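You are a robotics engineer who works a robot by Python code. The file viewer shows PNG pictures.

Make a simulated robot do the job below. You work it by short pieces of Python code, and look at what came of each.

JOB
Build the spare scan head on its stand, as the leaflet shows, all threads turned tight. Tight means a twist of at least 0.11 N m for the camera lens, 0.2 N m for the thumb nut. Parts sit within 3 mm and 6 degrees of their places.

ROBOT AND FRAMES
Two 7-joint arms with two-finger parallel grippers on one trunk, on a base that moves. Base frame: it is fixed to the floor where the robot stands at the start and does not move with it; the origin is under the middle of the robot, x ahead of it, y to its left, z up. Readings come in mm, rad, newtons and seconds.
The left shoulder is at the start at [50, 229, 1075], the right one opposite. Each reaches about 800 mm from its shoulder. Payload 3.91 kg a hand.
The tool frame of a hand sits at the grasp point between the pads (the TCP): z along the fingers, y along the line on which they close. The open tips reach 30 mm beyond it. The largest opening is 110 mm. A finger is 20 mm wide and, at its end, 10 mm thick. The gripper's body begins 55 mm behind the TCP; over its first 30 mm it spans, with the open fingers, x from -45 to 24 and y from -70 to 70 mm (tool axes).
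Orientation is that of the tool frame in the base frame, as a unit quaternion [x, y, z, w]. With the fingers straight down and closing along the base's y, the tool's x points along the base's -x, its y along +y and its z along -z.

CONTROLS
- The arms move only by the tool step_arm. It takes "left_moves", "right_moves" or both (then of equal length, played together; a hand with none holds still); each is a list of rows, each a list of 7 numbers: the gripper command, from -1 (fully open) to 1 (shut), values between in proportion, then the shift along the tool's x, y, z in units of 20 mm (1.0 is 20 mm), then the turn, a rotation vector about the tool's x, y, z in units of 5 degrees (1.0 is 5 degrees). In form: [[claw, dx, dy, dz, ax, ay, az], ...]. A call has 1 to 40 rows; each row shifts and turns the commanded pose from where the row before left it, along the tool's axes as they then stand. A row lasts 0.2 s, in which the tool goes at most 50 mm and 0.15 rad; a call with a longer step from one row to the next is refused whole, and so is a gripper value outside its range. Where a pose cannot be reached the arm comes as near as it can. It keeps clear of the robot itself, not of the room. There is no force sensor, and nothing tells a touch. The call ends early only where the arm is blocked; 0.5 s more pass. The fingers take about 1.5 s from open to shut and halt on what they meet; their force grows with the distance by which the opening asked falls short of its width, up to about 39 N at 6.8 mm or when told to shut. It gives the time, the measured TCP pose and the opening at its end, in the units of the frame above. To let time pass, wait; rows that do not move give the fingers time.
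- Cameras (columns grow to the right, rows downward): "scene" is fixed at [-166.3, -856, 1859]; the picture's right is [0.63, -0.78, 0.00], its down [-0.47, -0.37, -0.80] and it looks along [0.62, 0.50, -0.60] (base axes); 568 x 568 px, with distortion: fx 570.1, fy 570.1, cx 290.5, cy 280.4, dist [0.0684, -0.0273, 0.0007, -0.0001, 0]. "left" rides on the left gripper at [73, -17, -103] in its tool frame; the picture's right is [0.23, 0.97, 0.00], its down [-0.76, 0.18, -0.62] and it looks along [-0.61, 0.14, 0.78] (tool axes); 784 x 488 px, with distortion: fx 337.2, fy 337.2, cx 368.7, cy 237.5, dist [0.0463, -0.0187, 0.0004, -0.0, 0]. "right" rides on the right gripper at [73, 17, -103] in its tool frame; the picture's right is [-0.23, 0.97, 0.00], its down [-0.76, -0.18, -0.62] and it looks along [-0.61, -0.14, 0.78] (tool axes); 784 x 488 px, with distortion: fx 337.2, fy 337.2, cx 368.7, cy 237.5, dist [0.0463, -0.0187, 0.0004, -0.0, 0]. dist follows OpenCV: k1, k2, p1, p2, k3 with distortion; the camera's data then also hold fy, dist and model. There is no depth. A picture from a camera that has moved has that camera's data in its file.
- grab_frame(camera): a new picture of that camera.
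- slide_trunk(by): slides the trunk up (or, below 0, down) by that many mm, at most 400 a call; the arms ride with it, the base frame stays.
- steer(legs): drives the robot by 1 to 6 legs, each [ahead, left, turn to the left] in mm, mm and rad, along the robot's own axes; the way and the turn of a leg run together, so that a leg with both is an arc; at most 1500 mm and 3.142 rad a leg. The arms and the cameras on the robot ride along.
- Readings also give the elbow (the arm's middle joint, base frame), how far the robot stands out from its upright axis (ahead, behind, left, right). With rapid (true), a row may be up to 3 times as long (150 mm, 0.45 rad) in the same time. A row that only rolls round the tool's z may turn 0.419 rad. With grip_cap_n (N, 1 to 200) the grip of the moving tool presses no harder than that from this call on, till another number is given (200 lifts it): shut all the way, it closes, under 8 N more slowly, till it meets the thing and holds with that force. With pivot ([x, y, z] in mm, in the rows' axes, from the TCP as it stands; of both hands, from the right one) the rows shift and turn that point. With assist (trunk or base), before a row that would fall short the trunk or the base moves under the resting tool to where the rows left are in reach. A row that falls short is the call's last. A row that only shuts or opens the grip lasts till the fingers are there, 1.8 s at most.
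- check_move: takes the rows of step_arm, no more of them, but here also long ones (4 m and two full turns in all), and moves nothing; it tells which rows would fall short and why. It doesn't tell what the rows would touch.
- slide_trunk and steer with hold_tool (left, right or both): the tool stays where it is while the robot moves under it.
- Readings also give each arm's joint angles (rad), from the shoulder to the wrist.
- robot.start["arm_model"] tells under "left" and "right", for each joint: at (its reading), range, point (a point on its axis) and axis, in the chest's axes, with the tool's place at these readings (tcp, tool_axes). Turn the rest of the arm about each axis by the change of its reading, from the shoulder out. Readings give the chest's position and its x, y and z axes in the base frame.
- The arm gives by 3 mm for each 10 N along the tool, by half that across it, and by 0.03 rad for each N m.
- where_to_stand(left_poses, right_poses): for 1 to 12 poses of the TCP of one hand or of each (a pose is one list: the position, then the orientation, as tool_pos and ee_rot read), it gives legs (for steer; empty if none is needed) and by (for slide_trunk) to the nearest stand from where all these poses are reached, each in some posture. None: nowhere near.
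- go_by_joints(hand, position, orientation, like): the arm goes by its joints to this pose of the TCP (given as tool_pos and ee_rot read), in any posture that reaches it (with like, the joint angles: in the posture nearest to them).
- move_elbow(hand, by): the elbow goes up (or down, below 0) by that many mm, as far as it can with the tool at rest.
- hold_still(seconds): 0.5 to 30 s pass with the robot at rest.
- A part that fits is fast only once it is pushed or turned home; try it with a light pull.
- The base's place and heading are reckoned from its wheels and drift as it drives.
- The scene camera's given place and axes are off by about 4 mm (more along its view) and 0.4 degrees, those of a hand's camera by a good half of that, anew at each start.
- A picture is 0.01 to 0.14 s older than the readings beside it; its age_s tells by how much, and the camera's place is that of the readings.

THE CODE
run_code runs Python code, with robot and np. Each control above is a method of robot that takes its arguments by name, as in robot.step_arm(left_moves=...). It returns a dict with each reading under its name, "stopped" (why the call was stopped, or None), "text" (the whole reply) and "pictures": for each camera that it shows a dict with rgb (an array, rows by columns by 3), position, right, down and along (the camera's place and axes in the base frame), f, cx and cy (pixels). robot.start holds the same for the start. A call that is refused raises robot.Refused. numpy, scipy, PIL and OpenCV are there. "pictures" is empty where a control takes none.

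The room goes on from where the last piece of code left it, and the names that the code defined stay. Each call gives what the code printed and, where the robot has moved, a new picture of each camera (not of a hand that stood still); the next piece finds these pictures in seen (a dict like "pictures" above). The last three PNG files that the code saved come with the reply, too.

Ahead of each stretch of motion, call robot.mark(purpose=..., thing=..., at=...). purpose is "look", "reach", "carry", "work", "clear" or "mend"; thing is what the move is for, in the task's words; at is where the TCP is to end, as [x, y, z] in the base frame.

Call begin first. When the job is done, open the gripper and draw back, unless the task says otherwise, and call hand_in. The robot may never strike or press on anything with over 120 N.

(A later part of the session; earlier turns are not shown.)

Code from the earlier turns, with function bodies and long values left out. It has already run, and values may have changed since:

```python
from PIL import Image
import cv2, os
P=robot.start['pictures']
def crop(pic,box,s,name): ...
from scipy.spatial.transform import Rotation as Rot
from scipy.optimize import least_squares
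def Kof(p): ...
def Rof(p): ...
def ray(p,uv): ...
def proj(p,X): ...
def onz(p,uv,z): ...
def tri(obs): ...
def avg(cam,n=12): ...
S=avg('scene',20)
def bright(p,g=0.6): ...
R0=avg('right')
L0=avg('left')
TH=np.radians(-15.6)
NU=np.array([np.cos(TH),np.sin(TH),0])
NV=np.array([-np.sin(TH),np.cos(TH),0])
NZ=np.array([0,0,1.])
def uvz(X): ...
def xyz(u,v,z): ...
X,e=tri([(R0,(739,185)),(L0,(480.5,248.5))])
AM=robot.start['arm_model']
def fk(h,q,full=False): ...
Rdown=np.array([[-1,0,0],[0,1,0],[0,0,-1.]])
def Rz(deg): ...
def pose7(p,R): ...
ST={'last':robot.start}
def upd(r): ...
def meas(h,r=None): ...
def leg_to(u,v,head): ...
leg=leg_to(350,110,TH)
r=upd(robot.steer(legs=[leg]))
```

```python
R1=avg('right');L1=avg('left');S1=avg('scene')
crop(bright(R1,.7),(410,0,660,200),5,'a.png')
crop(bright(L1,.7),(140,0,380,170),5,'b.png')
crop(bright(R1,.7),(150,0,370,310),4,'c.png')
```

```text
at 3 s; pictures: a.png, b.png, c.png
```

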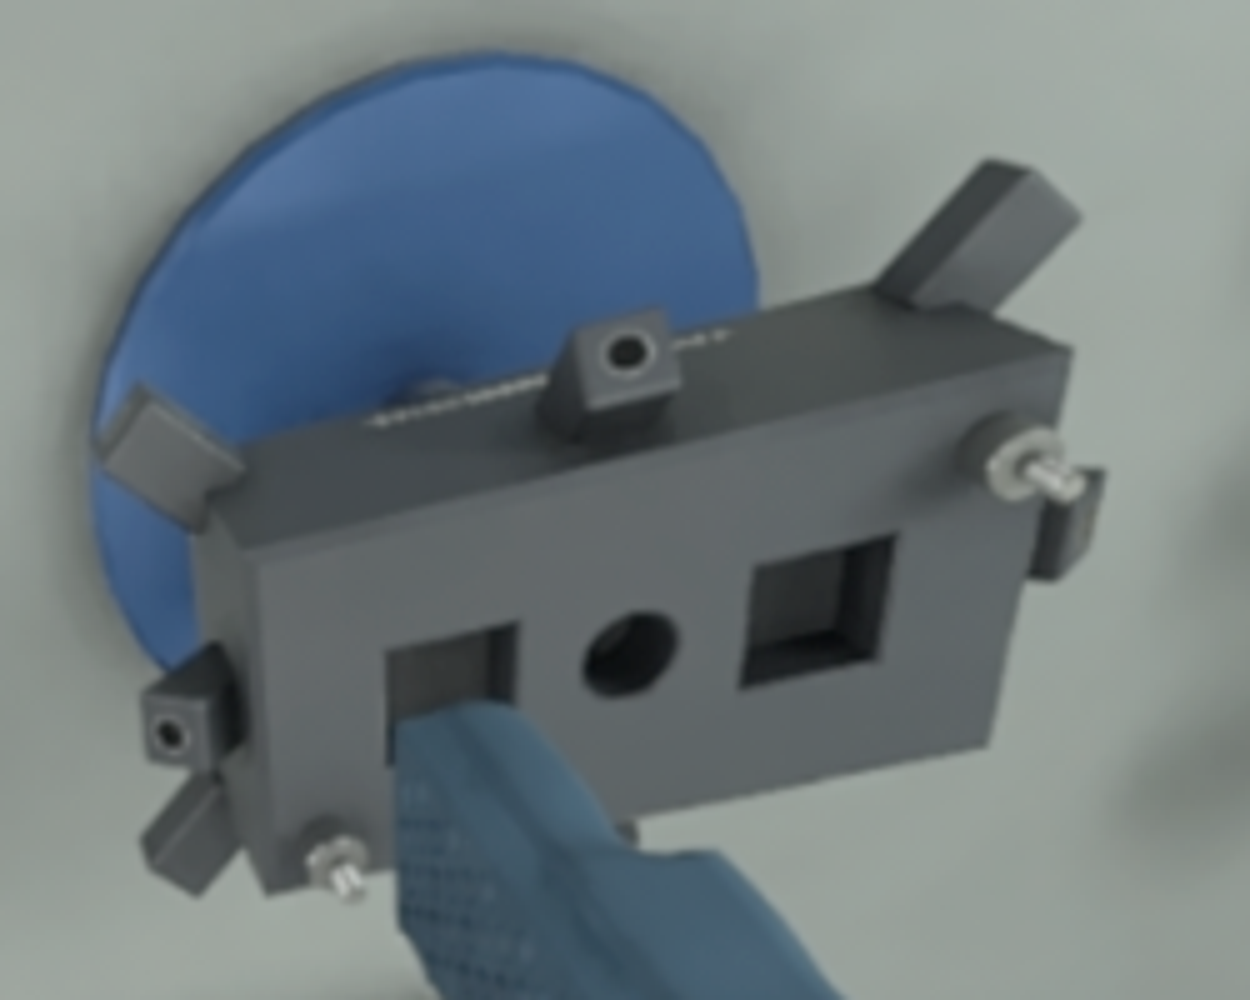

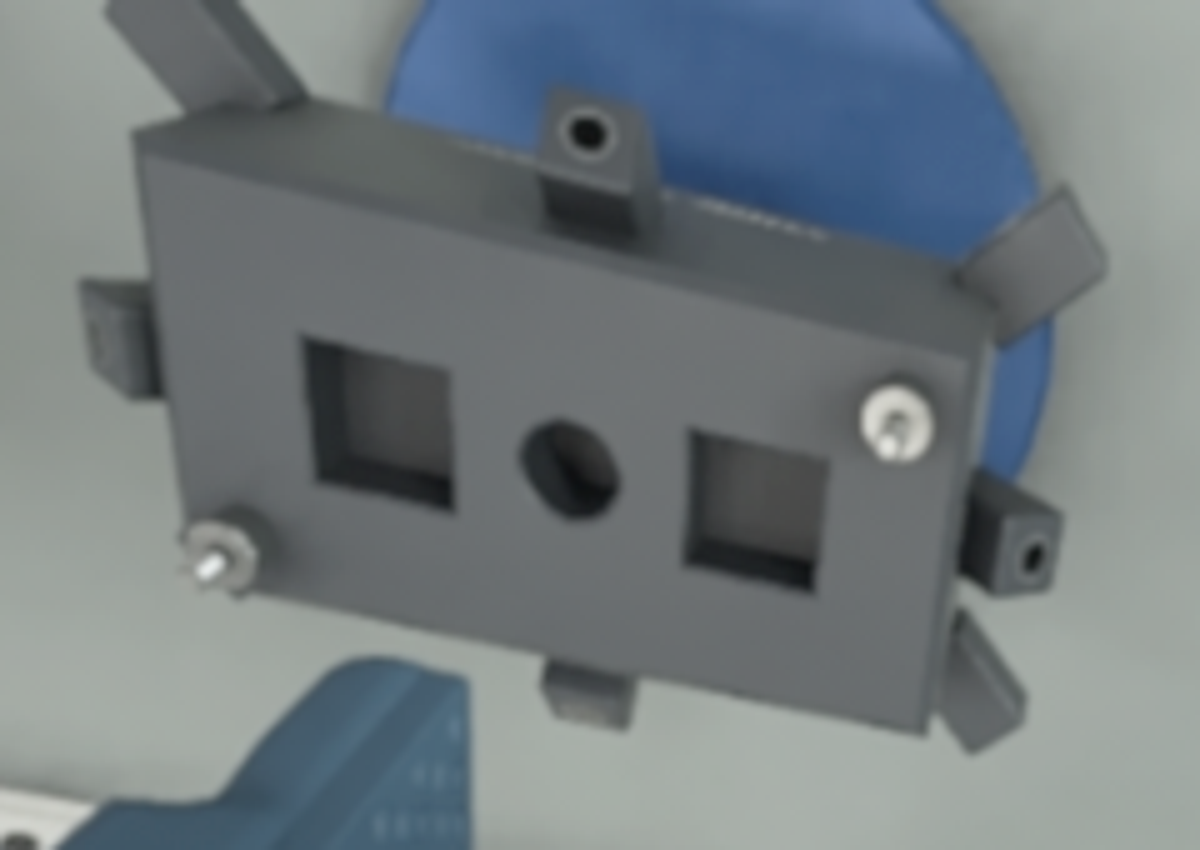

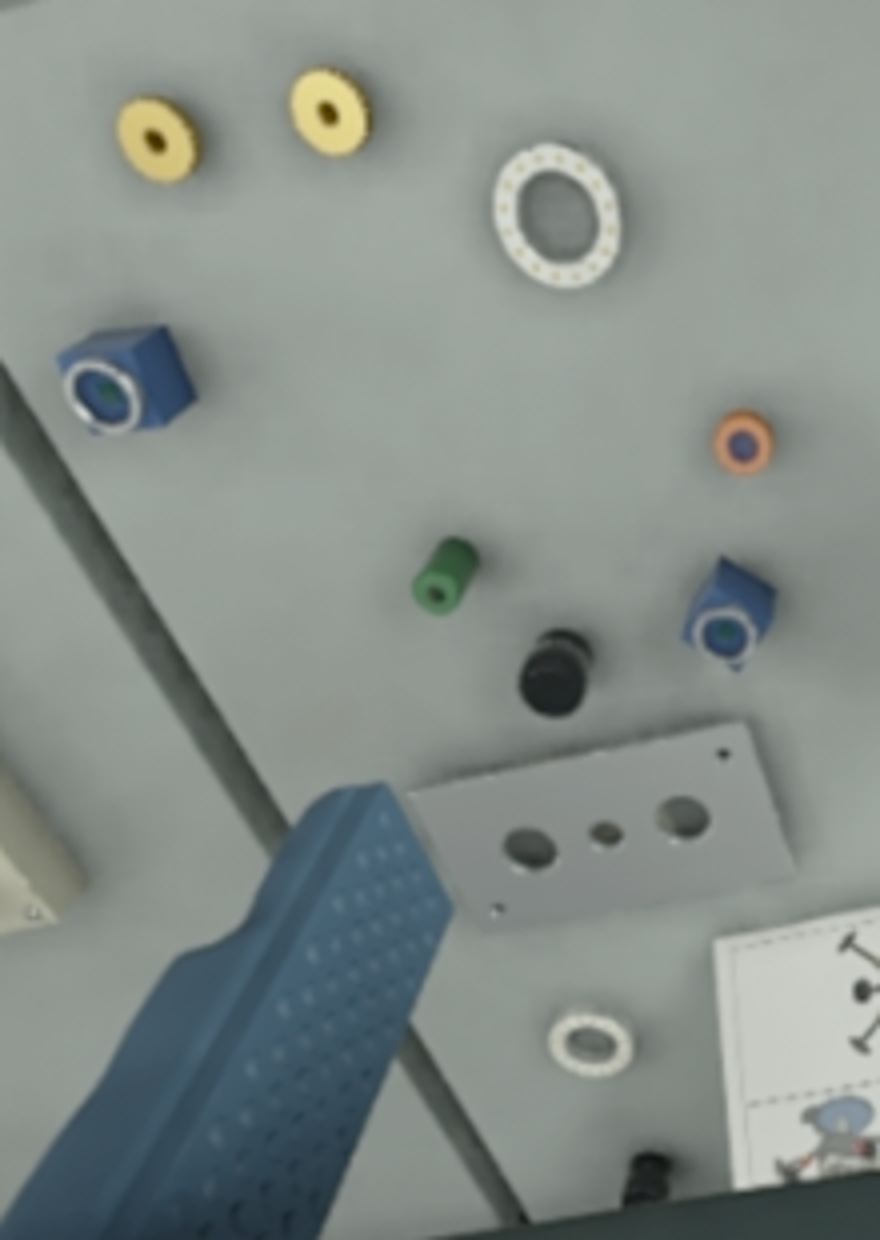

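```python
def c2p(box,s): return lambda x,y:(box[0]+(x+.5)/s-.5,box[1]+(y+.5)/s-.5)
ra=c2p((410,0),5);la=c2p((140,0),5);rc=c2p((150,0),4);sc=c2p((150,160),6);sb=c2p((230,210),4)
H={'cNR':[(R1,ra(250,555)),(L1,la(133,135)),(S,sc(862,625))],
 'cNL':[(R1,ra(1073,348)),(L1,la(975,358)),(S,sc(640,457))],
 'cFL':[(R1,ra(990,745)),(L1,la(928,735)),(S,sc(797,394))],
 'cFR':[(R1,ra(268,895)),(S,sc(1027,558))],
 'round':[(R1,ra(631,654)),(L1,la(571,469)),(S,sc(827,502))],
 'pL_NL':[(R1,ra(898,535)),(L1,la(831,460))],
 'pL_NR':[(R1,ra(752,568)),(L1,la(690,427))],
 'pL_FR':[(R1,ra(739,690)),(L1,la(682,565))],
 'pL_FL':[(R1,ra(880,660)),(L1,la(815,594))],
 'pR_NL':[(R1,ra(521,621)),(L1,la(451,370))],
 'pR_NR':[(R1,ra(386,652)),(L1,la(300,333))],
 'sockN':[(R1,ra(628,352)),(L1,la(589,132)),(S,sc(713,573))],
 'sockR':[(R1,ra(170,733)),(L1,la(98,340)),(S,sc(971,636))],
 'sockL':[(R1,ra(1088,520)),(L1,la(1032,557))],
 'studL':[(R1,ra(1068,484)),(L1,la(890,443)),(S,sc(681,400))],
 'standoffL':[(R1,ra(1025,463)),(L1,la(897,423))],
 'studR':[(R1,ra(349,886)),(L1,la(200,572)),(S,sc(980,497))],
 'pLbottomFL':[(R1,ra(838,633)),(L1,la(815,565))],
}
for k,o in H.items():
    X,e=tri(o[:2]);X3,e3=tri(o);print(k,uvz(X),e,'|',uvz(X3))
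for k,o in dict(nut1=[(R1,rc(329,112)),(S,sb(364,764))],nut2=[(R1,rc(155,140)),(S,sb(427,841))],ring1=[(R1,rc(556,214)),(S,sb(359,660))],
  orange=[(R1,rc(743,445)),(S,sb(433,551))],green=[(R1,rc(436,593)),(S,sb(614,639))],cam1=[(R1,rc(724,634)),(S,sb(543,501))],cam2=[(R1,rc(102,396)),(S,sb(590,810))],
  lens1=[(R1,rc(552,684)),(S,sb(644,576))],plc=[(R1,rc(605,833)),(S,sb(759,552))],plh1=[(R1,rc(723,754)),(S,sb(645,511))],plh2=[(R1,rc(497,909)),(S,sb(877,597))],ring2=[(R1,rc(591,1045)),(S,sb(978,525))]).items():
    X,e=tri(o);print(k,uvz(X),e)
```

```text
cNR [ 748.07   77.06 1028.93] [array([ 0.2, -2.4]), array([-0.6,  2.6])] | [ 749.24   77.09 1036.12]
cNL [ 748.14  243.94 1024.93] [array([ 0.4, -1.4]), array([-0.4,  1.2])] | [ 747.63  241.49 1035.16]
cFL [ 836.53  246.2  1023.36] [array([ 0.4, -2.2]), array([-0.8,  1.9])] | [ 834.32  243.74 1034.54]
cFR [ 835.58   73.38 1039.81] [array([-0.6,  3.6]), array([-1.5,  0.9])] | [ 835.58   73.38 1039.81]
round [ 791.61  160.56 1027.55] [array([ 0.3, -2.1]), array([-0.7,  2.1])] | [ 791.13  159.78 1036.86]
pL_NL [ 777.67  215.75 1025.39] [array([ 0.7, -3.1]), array([-1. ,  2.8])] | [ 777.67  215.75 1025.39]
pL_NR [ 777.44  185.26 1026.63] [array([ 0.5, -2.7]), array([-0.9,  2.6])] | [ 777.44  185.26 1026.63]
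pL_FR [ 806.85  185.49 1027.13] [array([ 0.3, -1.9]), array([-0.6,  1.7])] | [ 806.85  185.49 1027.13]
pL_FL [ 806.67  215.74 1026.94] [array([ 0.4, -2.1]), array([-0.7,  1.9])] | [ 806.67  215.74 1026.94]
pR_NL [ 777.21  135.72 1028.38] [array([ 0.3, -2.4]), array([-0.7,  2.4])] | [ 777.21  135.72 1028.38]
pR_NR [ 776.94  105.83 1029.58] [array([ 0.2, -2.3]), array([-0.7,  2.4])] | [ 776.94  105.83 1029.58]
sockN [ 729.25  159.96 1014.49] [array([ 0.5, -2.9]), array([-0.8,  2.9])] | [ 729.77  158.94 1024.82]
sockR [ 792.69   58.03 1014.99] [array([ 0.1, -1.6]), array([-0.5,  1.7])] | [ 793.07   58.52 1022.63]
sockL [ 791.39  263.52 1011.92] [array([ 0.5, -1.9]), array([-0.7,  1.7])] | [ 791.39  263.52 1011.92]
studL [ 762.07  230.46 1054.86] [array([ 0.8, -2.9]), array([-0.9,  2.6])] | [ 761.32  228.2  1065.54]
standoffL [ 762.06  230.23 1040.23] [array([ 0.7, -2.8]), array([-0.9,  2.5])] | [ 762.06  230.23 1040.23]
studR [ 822.52   90.72 1052.97] [array([ 0.1, -1.6]), array([-0.5,  1.6])] | [ 821.72   91.27 1062.47]
pLbottomFL [ 805.5   213.38 1011.86] [array([ 0.4, -2. ]), array([-0.7,  1.8])] | [ 805.5   213.38 1011.86]
nut1 [ 633.77 -193.83  861.85] [array([-0.1,  2.8]), array([-1.4,  0.4])]
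nut2 [ 628.41 -256.73  861.29] [array([0. , 2.7]), array([-1.5,  0.4])]
ring1 [ 679.96 -129.35  862.81] [array([-0.3,  3. ]), array([-1.5,  0.4])]
orange [771.65 -86.48 867.21] [array([-0.4,  2.8]), array([-1.6,  0.6])]
green [ 795.22 -222.25  887.79] [array([-0.1,  2.9]), array([-1.7,  1. ])]
cam1 [ 836.97 -112.12  892.48] [array([-0.3,  3.2]), array([-1.8,  1. ])]
cam2 [ 696.95 -308.44  888.53] [array([0.1, 3.1]), array([-1.8,  0.8])]
lens1 [ 846.38 -192.88  885.61] [array([-0.1,  3.4]), array([-2.1,  1.3])]
plc [ 936.16 -205.1   865.12] [array([-0. ,  2.9]), array([-1.8,  1.4])]
plh1 [ 905.79 -136.07  865.22] [array([-0.1,  2.6]), array([-1.6,  1. ])]
plh2 [ 967.13 -274.14  864.44] [array([0. , 2.4]), array([-1.6,  1.3])]
ring2 [1072.34 -264.08  858.6 ] [array([0.1, 2.7]), array([-1.7,  1.7])]
at 3 s; pictures: none, as the robot has not moved
```

```python
from scipy.spatial.transform import Slerp
CMD={h:list(meas(h)) for h in('left','right')}; GR={'left':-1.,'right':-1.}
def gw(w): return float(np.clip(1-w/55.,-1,1))
def ang(Ra,Rb): return np.linalg.norm(Rot.from_matrix(Ra.T@Rb).as_rotvec())
def slerp(Ra,Rb,t): return Ra@Rot.from_rotvec(t*Rot.from_matrix(Ra.T@Rb).as_rotvec()).as_matrix()
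def mkpath(start,wps,v=42,w=0.13,blend=35,ease=1.6):
    """wps: list of (p,R,g[,v]); returns per-row poses"""
    pts=[(np.array(start[0],float),start[1],start[2],v)]+[(np.array(x[0],float),x[1],x[2],x[3] if len(x)>3 else v) for x in wps]
    def lerp(a,b,t): return (a[0]+(b[0]-a[0])*t,slerp(a[1],b[1],t),a[2]+(b[2]-a[2])*t,b[3])
    dense=[pts[0]]; prev=pts[0]
    for i in range(1,len(pts)):
        a,b=pts[i-1],pts[i]
        if i<len(pts)-1:
            c=pts[i+1]; la_=max(np.linalg.norm(b[0]-a[0]),ang(a[1],b[1])*200,1e-6); lb=max(np.linalg.norm(c[0]-b[0]),ang(b[1],c[1])*200,1e-6)
            rr=min(blend,la_*.45,lb*.45); e0=lerp(a,b,1-rr/la_); e1=lerp(b,c,rr/lb)
            dense+= [lerp(prev,e0,t) for t in np.linspace(0,1,41)[1:]]
            for t in np.linspace(0,1,21)[1:]:
                q=lerp(lerp(e0,b,t),lerp(b,e1,t),t); dense.append((q[0],q[1],q[2],b[3]*(1-t)+c[3]*t))
            prev=e1
        else: dense+=[lerp(prev,b,t) for t in np.linspace(0,1,41)[1:]]
    ds=[max(np.linalg.norm(b[0]-a[0])/b[3],ang(a[1],b[1])/w,1e-7) for a,b in zip(dense,dense[1:])]
    s=np.r_[0,np.cumsum(ds)]; L=s[-1]
    e=min(ease,L); n=int(np.ceil(L+e-1e-6)); n=max(n,1)
    tt=np.linspace(0,L+e,n+1)[1:]
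    def prof(t):
        T=L+e
        if e<1e-6: return L
        if t<e: return t*t/(2*e)
        if t>T-e: return L-(T-t)**2/(2*e)
        return t-e/2
    out=[]
    for t in tt:
        x=min(prof(t),L); j=min(np.searchsorted(s,x,side='right')-1,len(ds)-1); out.append(lerp(dense[j],dense[j+1],min(1,(x-s[j])/ds[j]))[:3])
    out[-1]=pts[-1][:3]
    return out
def torows(p,R,poses):
    rows=[]
    for q,Q,g in poses:
        rows.append([float(np.clip(g,-1,1))]+list(map(float,R.T@(q-p)/20))+list(map(float,np.degrees(Rot.from_matrix(R.T@Q).as_rotvec())/5))); p,R=q,Q
    return rows
def plan(h,wps,**k): return mkpath((CMD[h][0],CMD[h][1],GR[h]),wps,**k)
def check(h,poses):
    rows=torows(*CMD[h],poses)
    if len(rows)>40:
        st=int(np.ceil(len(poses)/39)); rows=torows(*CMD[h],poses[st-1::st]+[poses[-1]])
    return robot.check_move(**{h+'_moves':rows})['text']
def report(hs):
    r=ST['last']
    for h in hs:
        p,R=meas(h); print(h,'t',r['t'],'uvz',uvz(p),'err',uvz(p-CMD[h][0]),'rot err deg',np.degrees(Rot.from_matrix(CMD[h][1].T@R).as_rotvec()),'w',r[h+'_width'],'q',r[h+'_joint angles'],'elbow',uvz(r[h+'_elbow']),'chest z',r['chest position'][2])
def run(quiet=False,kw={},**P_):
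    hs=list(P_); n=max(len(x) for x in P_.values())
    for h in hs: P_[h]=list(P_[h])+[P_[h][-1]]*(n-len(P_[h]))
    for i in range(0,n,40):
        r=upd(robot.step_arm(**{h+'_moves':torows(*CMD[h],P_[h][i:i+40]) for h in hs},**kw))
        for h in hs:
            q=P_[h][i:i+40][-1]; CMD[h]=[q[0].copy(),q[1].copy()]; GR[h]=q[2]
        if r.get('stopped'):
            print(r['text'])
            for h in hs: CMD[h]=list(meas(h))
            break
    if not quiet: report(hs)
    return r
RT=np.array([NU,NV,NZ]).T
def ori(yaw=0,tilt=0,roll=0,side=0):
    """fingers down; tilt leans fingertips to the heading 'yaw' (table frame); roll about the tool's z"""
    return RT@Rz(yaw)@Rot.from_euler('y',-tilt,degrees=True).as_matrix()@Rot.from_euler('x',side,degrees=True).as_matrix()@Rdown@Rz(roll)
CAM0={}
for h,p in (('left',L1),('right',R1)):
    tp,tR=meas(h); CAM0[h]=(tR.T@(p['position']-tp),tR.T@Rof(p)); print(h,CAM0[h])
def vcam(h,p,R):
    d=dict(R1); d['position']=p+R@CAM0[h][0]; M=R@CAM0[h][1]; d['right'],d['down'],d['along']=M.T; return d
leaf=[xyz(1020,240,835),xyz(1027,-182,835),xyz(1150,-182,1100),xyz(1143,240,1100)]
for tcp,o in [((900,0,1130),ori(0,45)),((900,20,1120),ori(0,55)),((880,20,1120),ori(10,60)),((880,20,1150),ori(10,55))]:
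    print(tcp,proj(vcam('right',xyz(*tcp),o),leaf).round().tolist())
print(uvz(tri([(R1,(329,235)),(L1,(81,147))])[0]))
```

```text
left (array([  73.78,  -17.32, -103.59]), array([[ 0.22, -0.76, -0.61],
       [ 0.97,  0.17,  0.14],
       [-0.  , -0.62,  0.78]]))
right (array([  73.47,   17.03, -103.36]), array([[-0.23, -0.76, -0.61],
       [ 0.97, -0.18, -0.14],
       [-0.  , -0.63,  0.78]]))
(900, 0, 1130) [[649.0, -208.0], [143.0, -38.0], [249.0, 255.0], [644.0, 181.0]]
(900, 20, 1120) [[644.0, -283.0], [67.0, -96.0], [227.0, 230.0], [617.0, 152.0]]
(880, 20, 1120) [[584.0, -256.0], [-16.0, -143.0], [177.0, 221.0], [540.0, 147.0]]
(880, 20, 1150) [[567.0, -238.0], [15.0, -143.0], [176.0, 213.0], [538.0, 144.0]]
[1015.43 -174.03  849.89]
at 3 s; pictures: none, as the robot has not moved
```

```python
# leaflet plane from scene picture (shifted to the hand frame)
bl=onz(S,(331.3,259.3),836);br=onz(S,(433.7,331.5),836)
def f(x):
    d=np.cos(x[0])*NU+np.sin(x[0])*NZ
    return np.r_[proj(S,bl+x[1]*d)[0]-(373.3,169),proj(S,br+x[1]*d)[0]-(491.5,229.2)]
s=least_squares(f,[1.0,297]);print(np.degrees(s.x[0]),s.x[1],s.fun)
dl=(np.cos(s.x[0])*NU+np.sin(s.x[0])*NZ)*s.x[1]
off=xyz(-22,-12,10);LF=np.array([bl+dl,br+dl,br,bl])+off
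def leafwarp(p,W=1260,Hh=891,LF=LF):
    a,b=np.meshgrid((np.arange(W)+.5)/W,(np.arange(Hh)+.5)/Hh)
    X=LF[0]+a[...,None]*(LF[1]-LF[0])+b[...,None]*(LF[3]-LF[0])
    uv=proj(p,X.reshape(-1,3)).reshape(Hh,W,2).astype(np.float32)
    return cv2.remap(p['rgb'],uv[...,0],uv[...,1],cv2.INTER_CUBIC)
maskR=np.zeros((488,784),np.uint8)
cv2.fillPoly(maskR,[np.array([(0,488),(75,410),(140,320),(190,240),(232,195),(250,195),(263,226),(232,310),(530,266),(490,180),(490,142),(515,142),(565,182),(620,250),(660,270),(784,488)])],1)
a,b=np.meshgrid(np.linspace(.03,.97,20),np.linspace(.1,.65,10));G=(LF[0]+a[...,None]*(LF[1]-LF[0])+b[...,None]*(LF[3]-LF[0])).reshape(-1,3)
res=[]
for u in (780,820,860,900):
  for v in (-100,-60,-20,20):
    for z in (1080,1120,1160):
      for yaw in (0,10,20,30):
        for tilt in (30,40,50,60):
          for roll in (-13,0,13):
            uv=proj(vcam('right',xyz(u,v,z),ori(yaw,tilt,roll)),G); ok=(uv[:,0]>0)&(uv[:,0]<783)&(uv[:,1]>0)&(uv[:,1]<487)
            i=uv[ok].astype(int); vis=(maskR[i[:,1],i[:,0]]==0).sum()/len(G)
            res.append((vis,np.linalg.norm(uv[0]-uv[19]),np.linalg.norm(uv[10]-uv[190]),u,v,z,yaw,tilt,roll))
res=np.array(res)
for th in (.999,.95,.85):
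    k=res[res[:,0]>=th]; print(k[np.argsort(-k[:,1]*k[:,2])][:5])
Image.fromarray(leafwarp(R1)).save('a.png');Image.fromarray(leafwarp(L1)).save('b.png')
```

```text
61.176190493188614 304.68911764924883 [ 0.34  0.3  -0.38 -0.34]
[[   1.    310.12  162.47  860.    -60.   1120.     30.     60.      0.  ]
 [   1.    304.48  152.62  820.     20.   1120.     10.     60.    -13.  ]
 [   1.    297.29  144.79  820.     20.   1160.     10.     50.    -13.  ]
 [   1.    297.88  143.52  820.    -20.   1160.     20.     50.    -13.  ]
 [   1.    289.1   145.82  780.    -20.   1160.     30.     60.      0.  ]]
[[   0.96  385.37  184.12  900.     20.   1080.     20.     60.    -13.  ]
 [   0.96  389.24  181.32  900.     20.   1120.     30.     50.      0.  ]
 [   0.96  383.12  181.39  900.     20.   1120.     20.     50.    -13.  ]
 [   0.95  383.33  180.16  900.    -20.   1080.     30.     60.    -13.  ]
 [   0.96  410.29  162.09  900.     20.   1160.     30.     30.    -13.  ]]
[[   0.86  431.81  192.99  900.     20.   1080.     30.     60.    -13.  ]
 [   0.88  430.09  189.43  900.     20.   1120.     30.     50.    -13.  ]
 [   0.86  398.44  203.66  900.     20.   1120.     30.     60.      0.  ]
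 [   0.85  464.48  172.58  900.    -60.   1120.      0.     30.     13.  ]
 [   0.89  430.85  179.56  900.     20.   1080.     30.     50.    -13.  ]]
at 3 s; pictures: a.png, b.png
```

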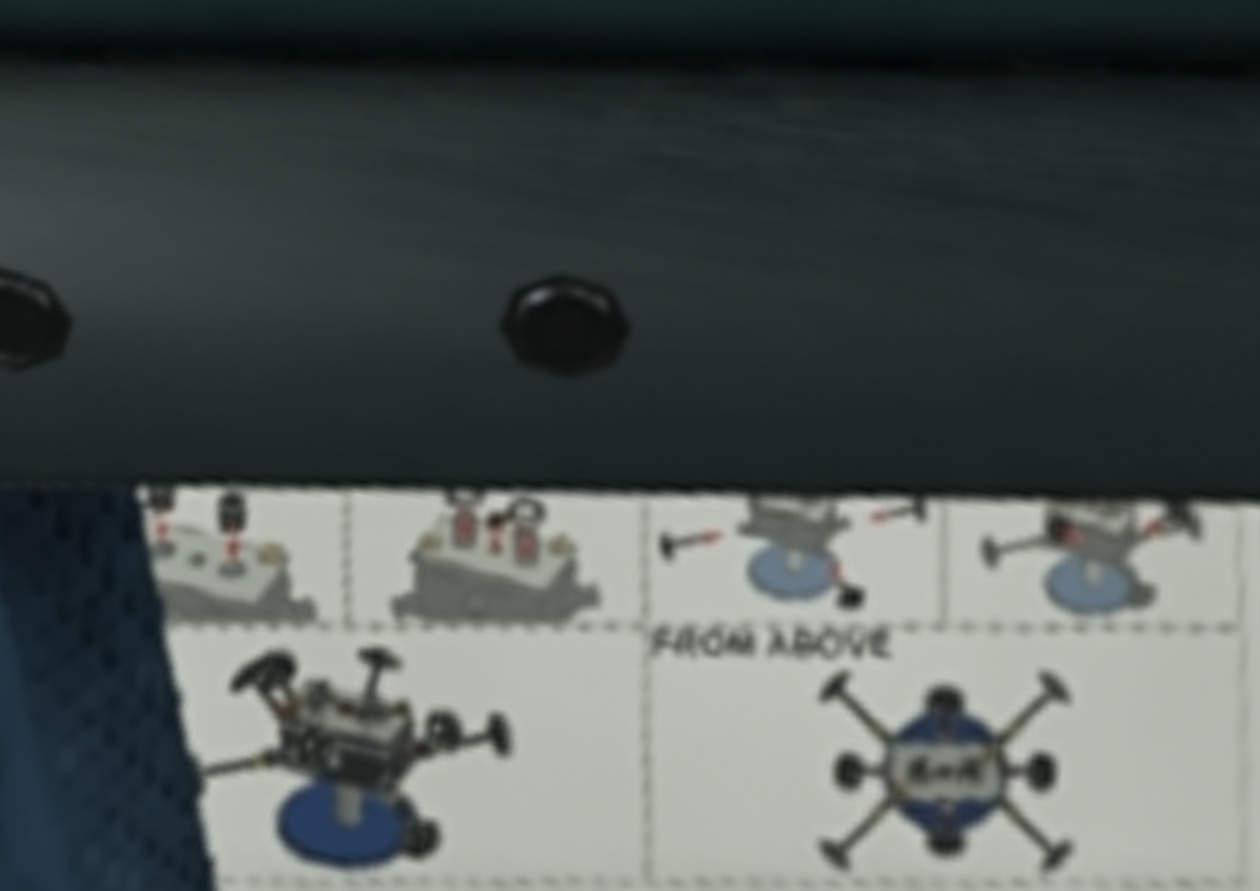

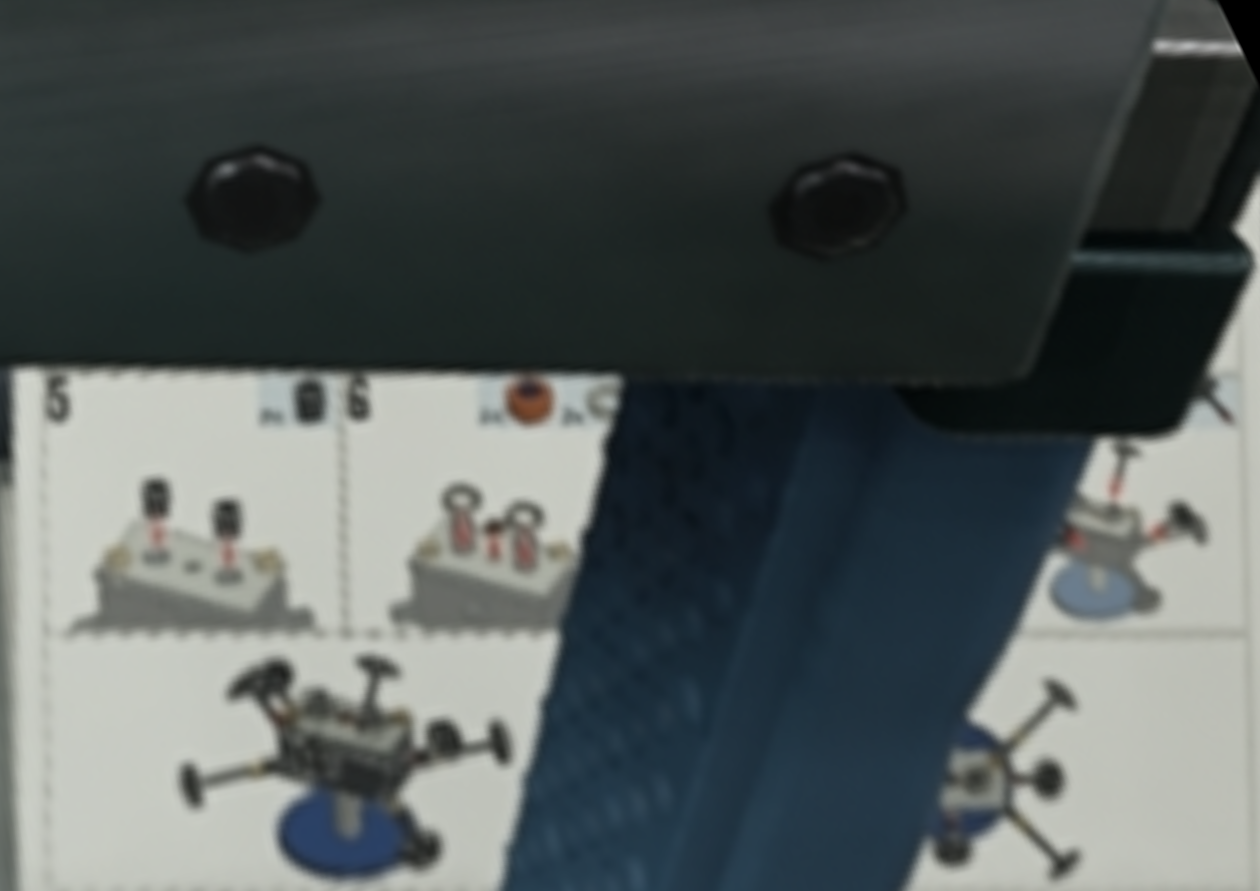

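```python
PICS={}
def snap(h,name,n=8):
    p=avg(h,n); r=ST['last']; p['h']=h; p['meas']=meas(h); p['cmd']=(CMD[h][0].copy(),CMD[h][1].copy()); p['q']=np.array(r[h+'_joint angles']); p['w']=r[h+'_width']
    p['chest']=(np.array(r['chest position']),np.array(r['chest axes']).T); p['stand']=ST.get('stand',1); p['name']=name
    PICS[name]=p; return p
R1=snap('right','R1');L1=snap('left','L1')
tg=(xyz(895,10,1125),ori(27,47,0),-1)
ps=plan('right',[tg]);print(len(ps),check('right',ps))
```

```text
9 every row is in reach
at 3 s; pictures: scene
```

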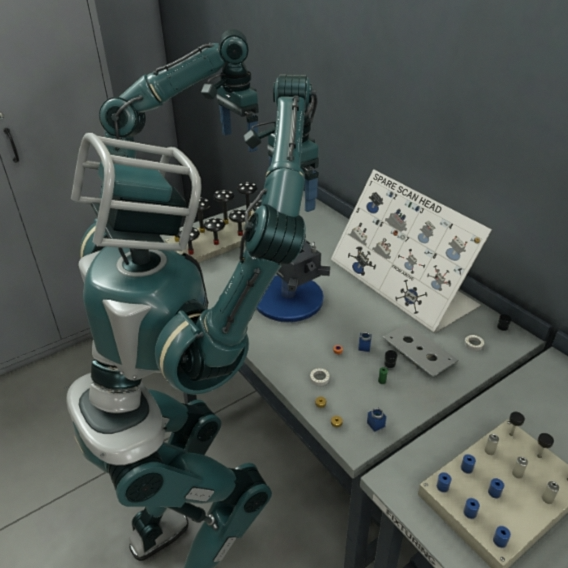

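```python
def mark(purpose,thing,p): robot.mark(purpose=purpose,thing=thing,at=[float(round(x,1)) for x in p])
mark('look','the leaflet',tg[0])
run(right=ps)
R2=snap('right','R2',16)
Image.fromarray(bright(leafwarp(R2),.8)).save('a.png')
```

```text
right t 4.9 uvz [ 892.83    9.14 1125.1 ] err [-2.17 -0.86  0.1 ] rot err deg [ 0.1  -0.02  0.34] w 110.1 q [2.344, 0.637, -2.002, 1.754, 1.689, -0.852, 0.695] elbow [ 588.42 -294.3  1251.2 ] chest z 1074.7
at 5 s; pictures: scene, right, a.png
```

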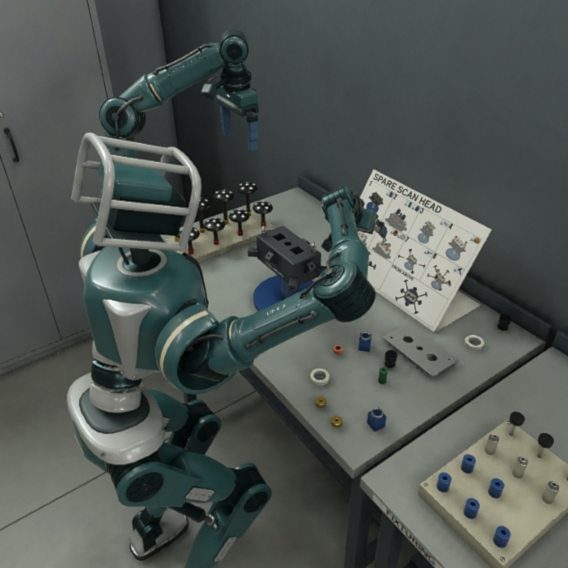

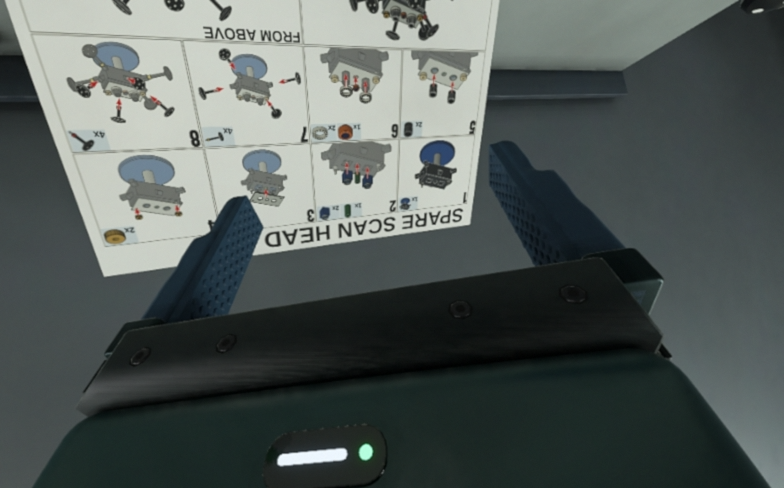

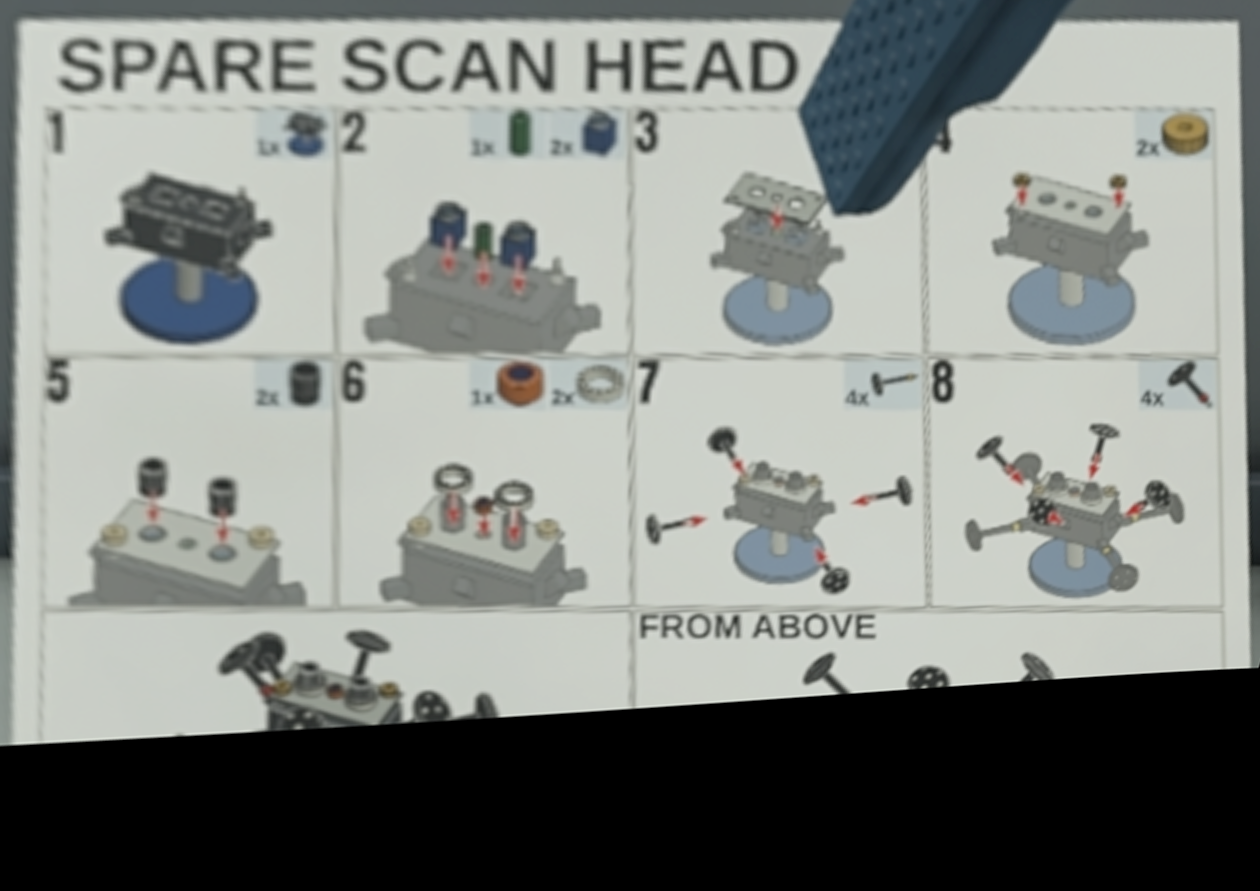

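```python
def relcam(p,tp,tR): return tR.T@(p['position']-tp), np.degrees(Rot.from_matrix(CAM0[p.get('h','right')][1].T@tR.T@Rof(p)).as_rotvec())
print('R0',relcam(P['right'],*meas('right',robot.start)))
for p in (R1,R2):
    print(p['name'],'meas',relcam(p,*p['meas']),'cmd',relcam(p,*p['cmd']))
    fp,fR=fk('right',p['q']); fp=p['chest'][0]+p['chest'][1]@fp; fR=p['chest'][1]@fR
    print('  fk',relcam(p,fp,fR), uvz(fp))
for i in range(2):
    g=robot.grab_frame(camera='right'); print(g['pictures']['right']['position'],g.keys())
print(g['text'])
print(R2['position'],ST['last']['text'])
crop(np.ascontiguousarray(bright(R2,.8)[::-1,::-1]),(784-500,488-280,784-290,488-30),5,'a.png')
crop(np.ascontiguousarray(bright(R2,.8)[::-1,::-1]),(784-310,488-280,784-30,488-10),4,'b.png')
```

```text
R0 (array([  72.94,   15.7 , -104.97]), array([ 0.14, -0.15, -0.11]))
R1 meas (array([  73.47,   17.03, -103.36]), array([-0., -0., -0.])) cmd (array([  73.47,   17.03, -103.36]), array([-0., -0., -0.]))
  fk (array([  73.59,   16.44, -104.34]), array([ 0.02,  0.13, -0.09])) [ 679.16   -9.96 1306.94]
R2 meas (array([  70.23,   16.32, -101.25]), array([ 0.3 ,  0.2 , -0.14])) cmd (array([  71.67,   17.14, -102.96]), array([ 0.26, -0.09,  0.07]))
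  fk (array([  71.29,   16.24, -103.25]), array([ 0.2 ,  0.01, -0.13])) [ 894.59   10.6  1124.36]
[ 739.6 -238.8 1142.8] dict_keys(['stopped', 'text', 'taken', 'pictures'])
[ 739.6 -238.8 1142.8] dict_keys(['stopped', 'text', 'taken', 'pictures'])
taken
[ 739.6 -238.8 1142.8] t: 4.9
left_tool_pos: [774.4, 71.4, 1318.2]
left_ee_rot: [0.134, 0.991, -0.001, 0.001]
left_width: 110.1
left_joint angles: [2.871, 0.246, -2.416, 1.052, 2.742, -2.009, 0.506]
left_elbow: [580.0, 247.4, 1361.3]
right_tool_pos: [862.4, -231.3, 1125.1]
right_ee_rot: [-0.088, 0.913, 0.04, 0.397]
right_width: 110.1
right_joint angles: [2.344, 0.637, -2.002, 1.754, 1.689, -0.852, 0.695]
right_elbow: [487.6, -441.7, 1251.2]
right joints allow a turn about the tool's z of: [2.618, -3.665]
trunk travel left (down, up): [-295.0, 208.0]
robot x, y, heading: [361.2, 6.2, -0.272]
stands out: [603.0, 295.0, 365.0, 469.0]
chest position: [362.7, 10.4, 1074.7]
chest axes: [[0.963, -0.2695, 0.0], [0.2695, 0.963, 0.0], [0.0, 0.0, 1.0]]
at 5 s; pictures: a.png, b.png
```

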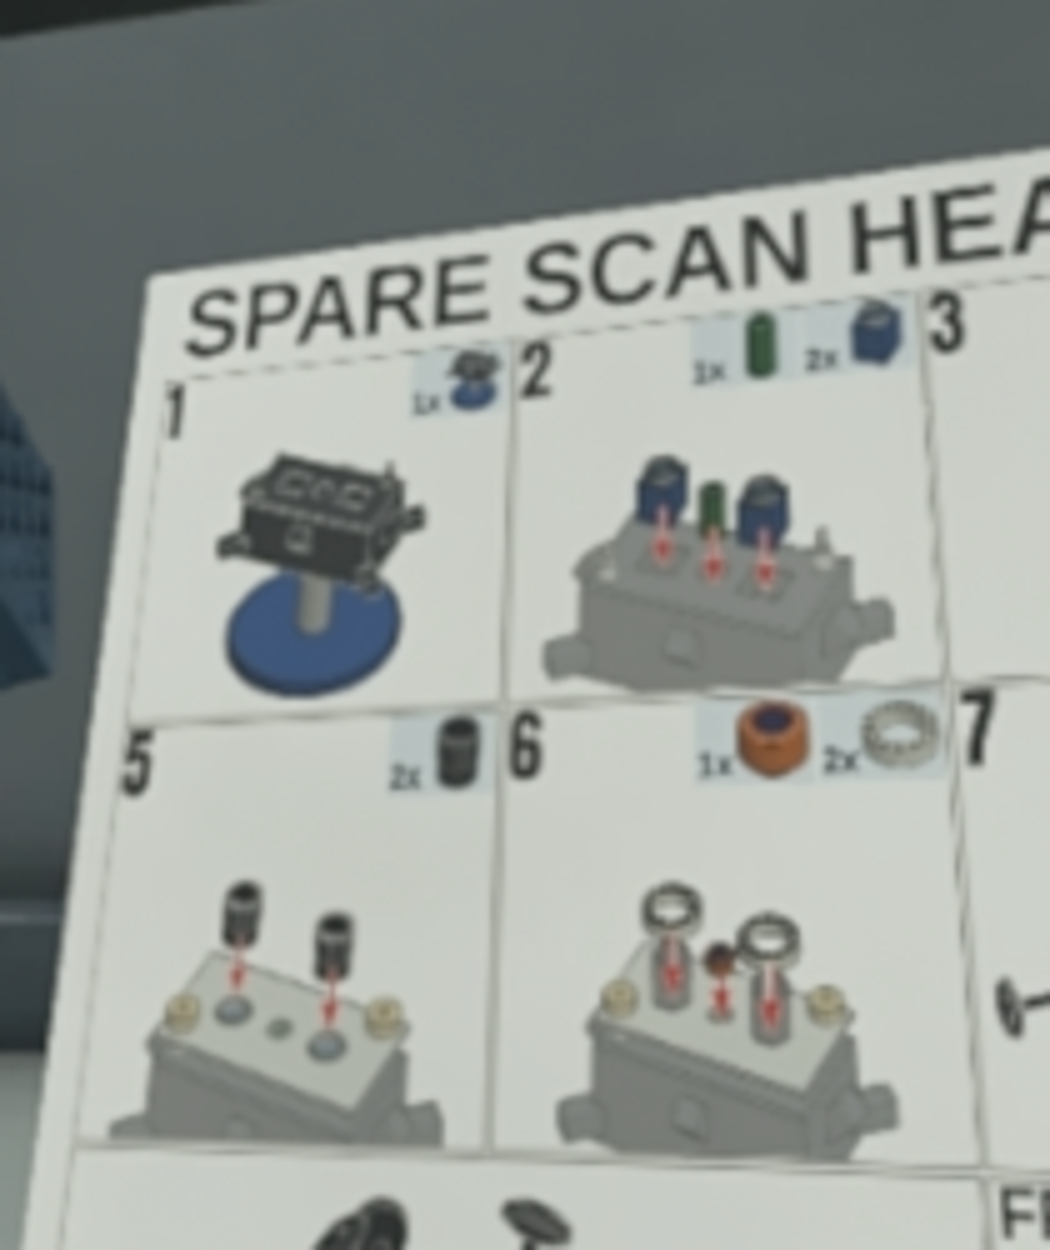

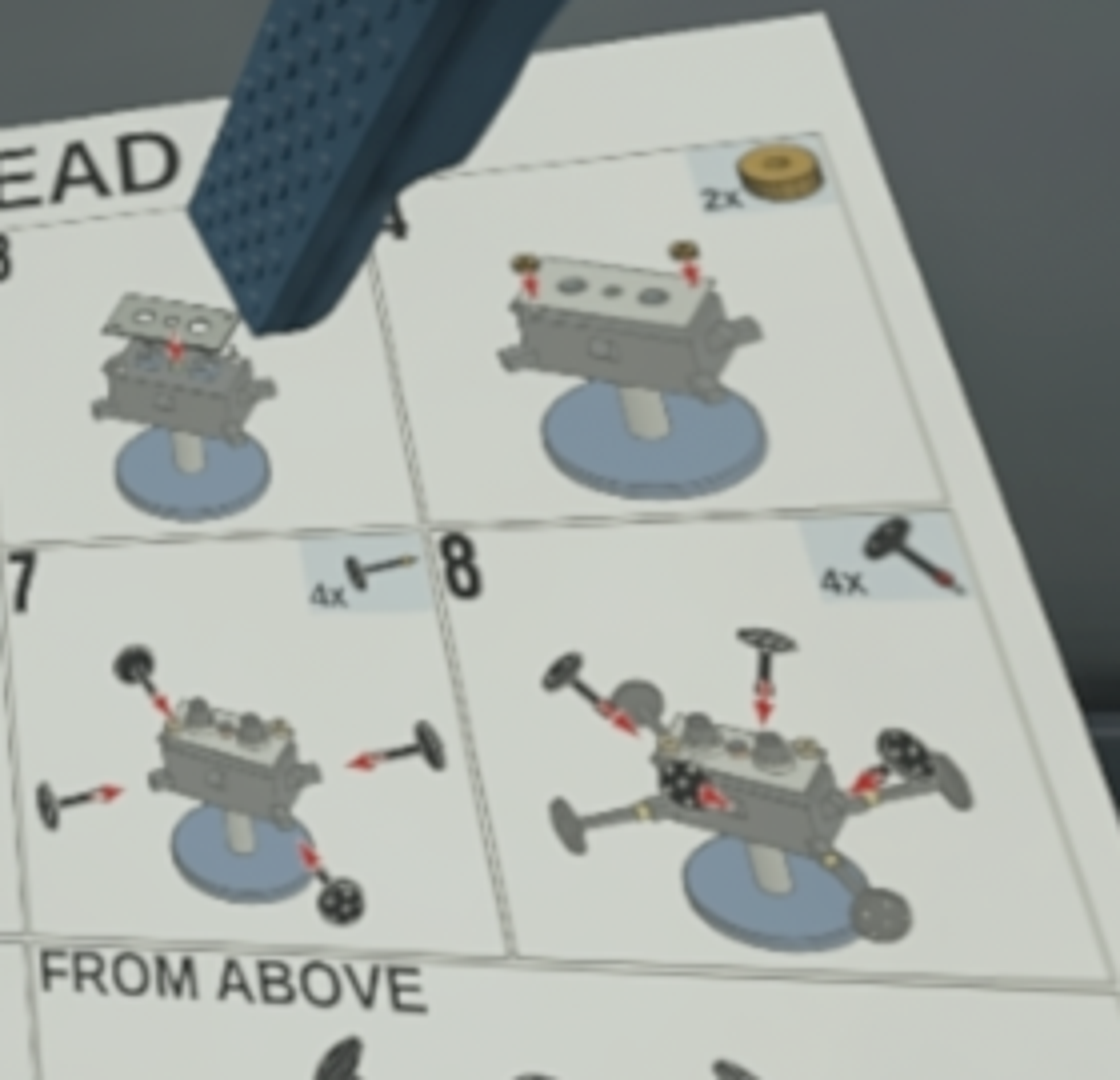

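```python
NOM={'left':(np.array([73,-17,-103.]),None),'right':(np.array([73,17,-103.]),None)}
def camrel(h):
    s=1 if h=='right' else -1
    al=np.array([-0.607,-0.1405*s,0.782]);al/=np.linalg.norm(al); ri=np.array([-0.2255*s,0.9742,0]);ri-=al*(ri@al);ri/=np.linalg.norm(ri)
    return np.array([ri,np.cross(al,ri),al]).T
for h in NOM: NOM[h]=(NOM[h][0],camrel(h)); print(np.degrees(Rot.from_matrix(NOM[h][1].T@CAM0[h][1]).as_rotvec()))
def mkcam(pos,M):
    d={k:R1[k] for k in('f','fy','cx','cy','dist')}; d['position']=pos; d['right'],d['down'],d['along']=M.T; return d
def overlay(p,box,s,name,pts=(),lines=(),g=.7,col=(255,0,0),save=True):
    im=np.array(Image.fromarray(bright(p,g)).crop(box).resize((int((box[2]-box[0])*s),int((box[3]-box[1])*s)),Image.BICUBIC))
    T=lambda uv:(((np.array(uv)-box[:2]+.5)*s-.5)*16).round().astype(int)
    for q in pts: cv2.circle(im,tuple(map(int,T(q))),24,col,-1,cv2.LINE_AA,4)
    for l in lines: cv2.polylines(im,[T(l).astype(np.int32)],False,(0,255,0),1,cv2.LINE_AA,4)
    if save: Image.fromarray(im).save(name)
    return im
tips=np.array([(x,y,30) for x in(-10,10) for y in(-55,55)])
overlay(R2,(180,120,580,320),3.5,'a.png',proj(mkcam(*NOM['right']),tips),g=.55)
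overlay(L1,(150,110,550,310),3.5,'b.png',proj(mkcam(*NOM['left']),tips),g=.55)
for n,(a,b) in dict(cam1=((722,556),(776,594)),cam2=((166,325),(197,400))).items():
    A,B=uvz(onz(R1,rc(*a),845)),uvz(onz(R1,rc(*b),845));print(n,A,B,np.linalg.norm(B-A),np.degrees(np.arctan2(*(B-A)[1::-1])))
for z in (845,): 
  for n,a in dict(nut1=(329,112,10),nut2=(155,140,10),ring1=(556,214,10),orange=(743,445,14),green=(436,593,38),cam1=(724,634,40),cam2=(102,396,40),lens1=(552,684,36),plc=(605,833,12)).items(): print(n,uvz(onz(R1,rc(*a[:2]),z+a[2])))
```

```text
[-0.01  0.05  0.09]
[-0.16 -0.06  0.19]
cam1 [ 817.29 -110.79  845.  ] [839.22 -92.67 845.  ] 28.43935598950123 39.569001612949435
cam2 [ 682.02 -292.86  845.  ] [ 709.67 -296.27  845.  ] 27.858173920423194 -7.034813169597152
nut1 [ 631.11 -194.58  855.  ]
nut2 [ 625.69 -257.94  855.  ]
ring1 [ 677.53 -129.42  855.  ]
orange [770.02 -86.04 859.  ]
green [ 792.25 -222.02  883.  ]
cam1 [ 834.85 -111.7   885.  ]
cam2 [ 693.59 -308.12  885.  ]
lens1 [ 842.34 -191.94  881.  ]
plc [ 934.55 -205.76  857.  ]
at 5 s; pictures: a.png, b.png
```

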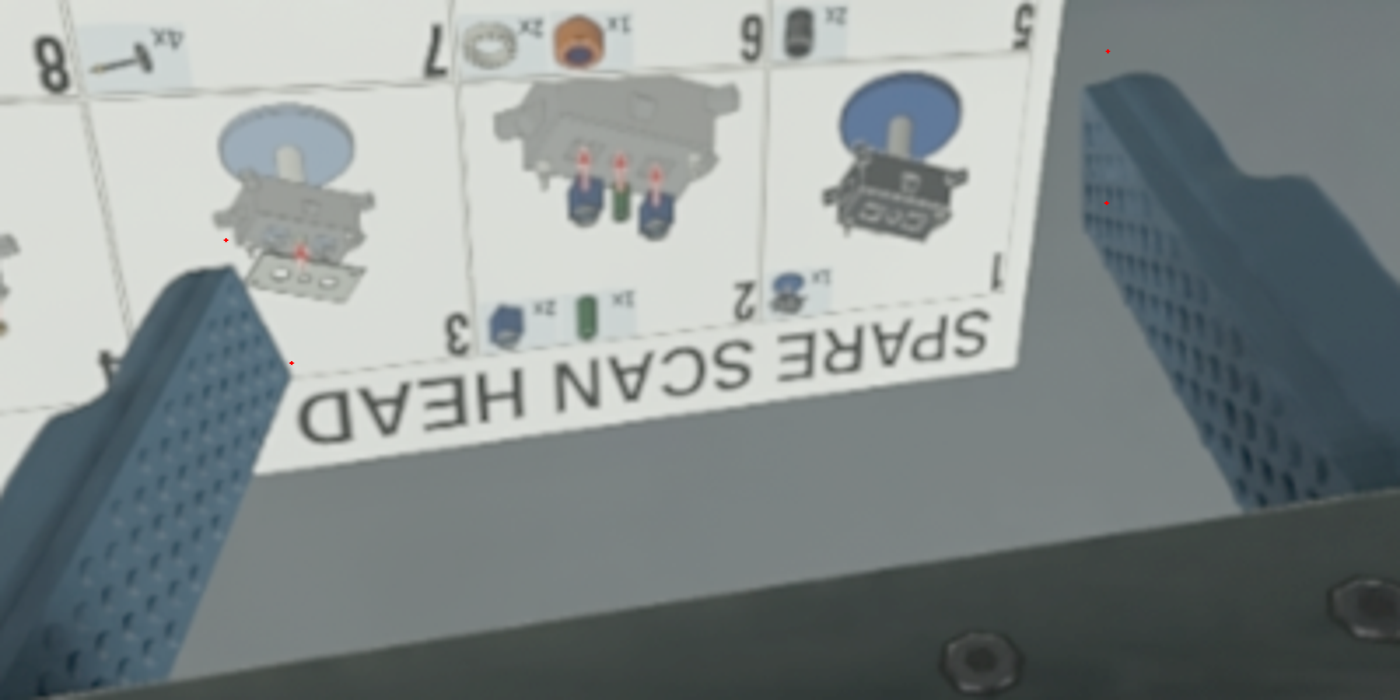

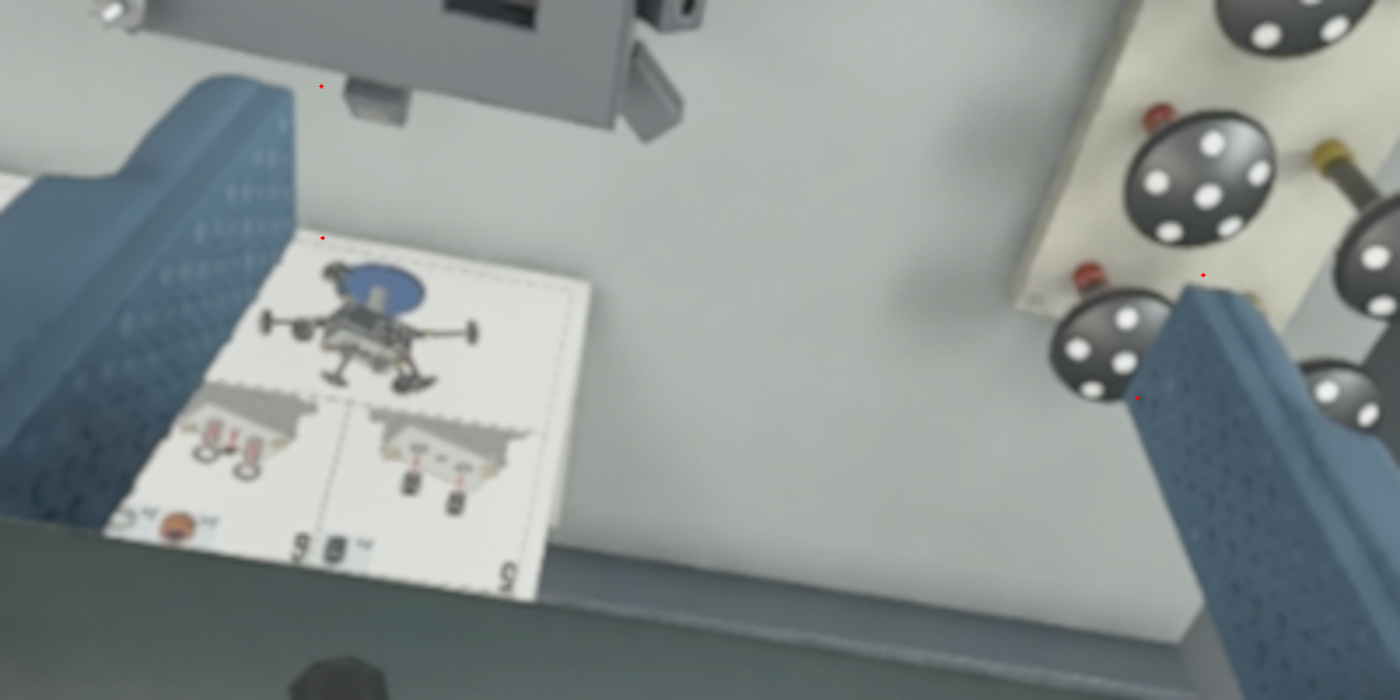

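```python
tg=(xyz(835,-112,955),ori(39.6,0,0),gw(62))
ps=plan('right',[(xyz(850,-90,1060),ori(35,15),gw(80)),tg]);print(len(ps),check('right',ps))
mark('reach','camera module',xyz(835,-112,890))
run(right=ps)
R3=snap('right','R3',12)
crop(bright(R3,.7),(200,0,560,280),4,'a.png')
```

```text
9 every row is in reach
right t 7.6 uvz [ 836.31 -111.2   955.  ] err [1.31 0.8  0.  ] rot err deg [ 0.27 -0.18  0.1 ] w 62.0 q [2.136, 0.691, -2.15, 1.648, 1.984, -1.36, 0.098] elbow [ 610.33 -308.43 1198.4 ] chest z 1074.6
at 8 s; pictures: scene, right, a.png
```

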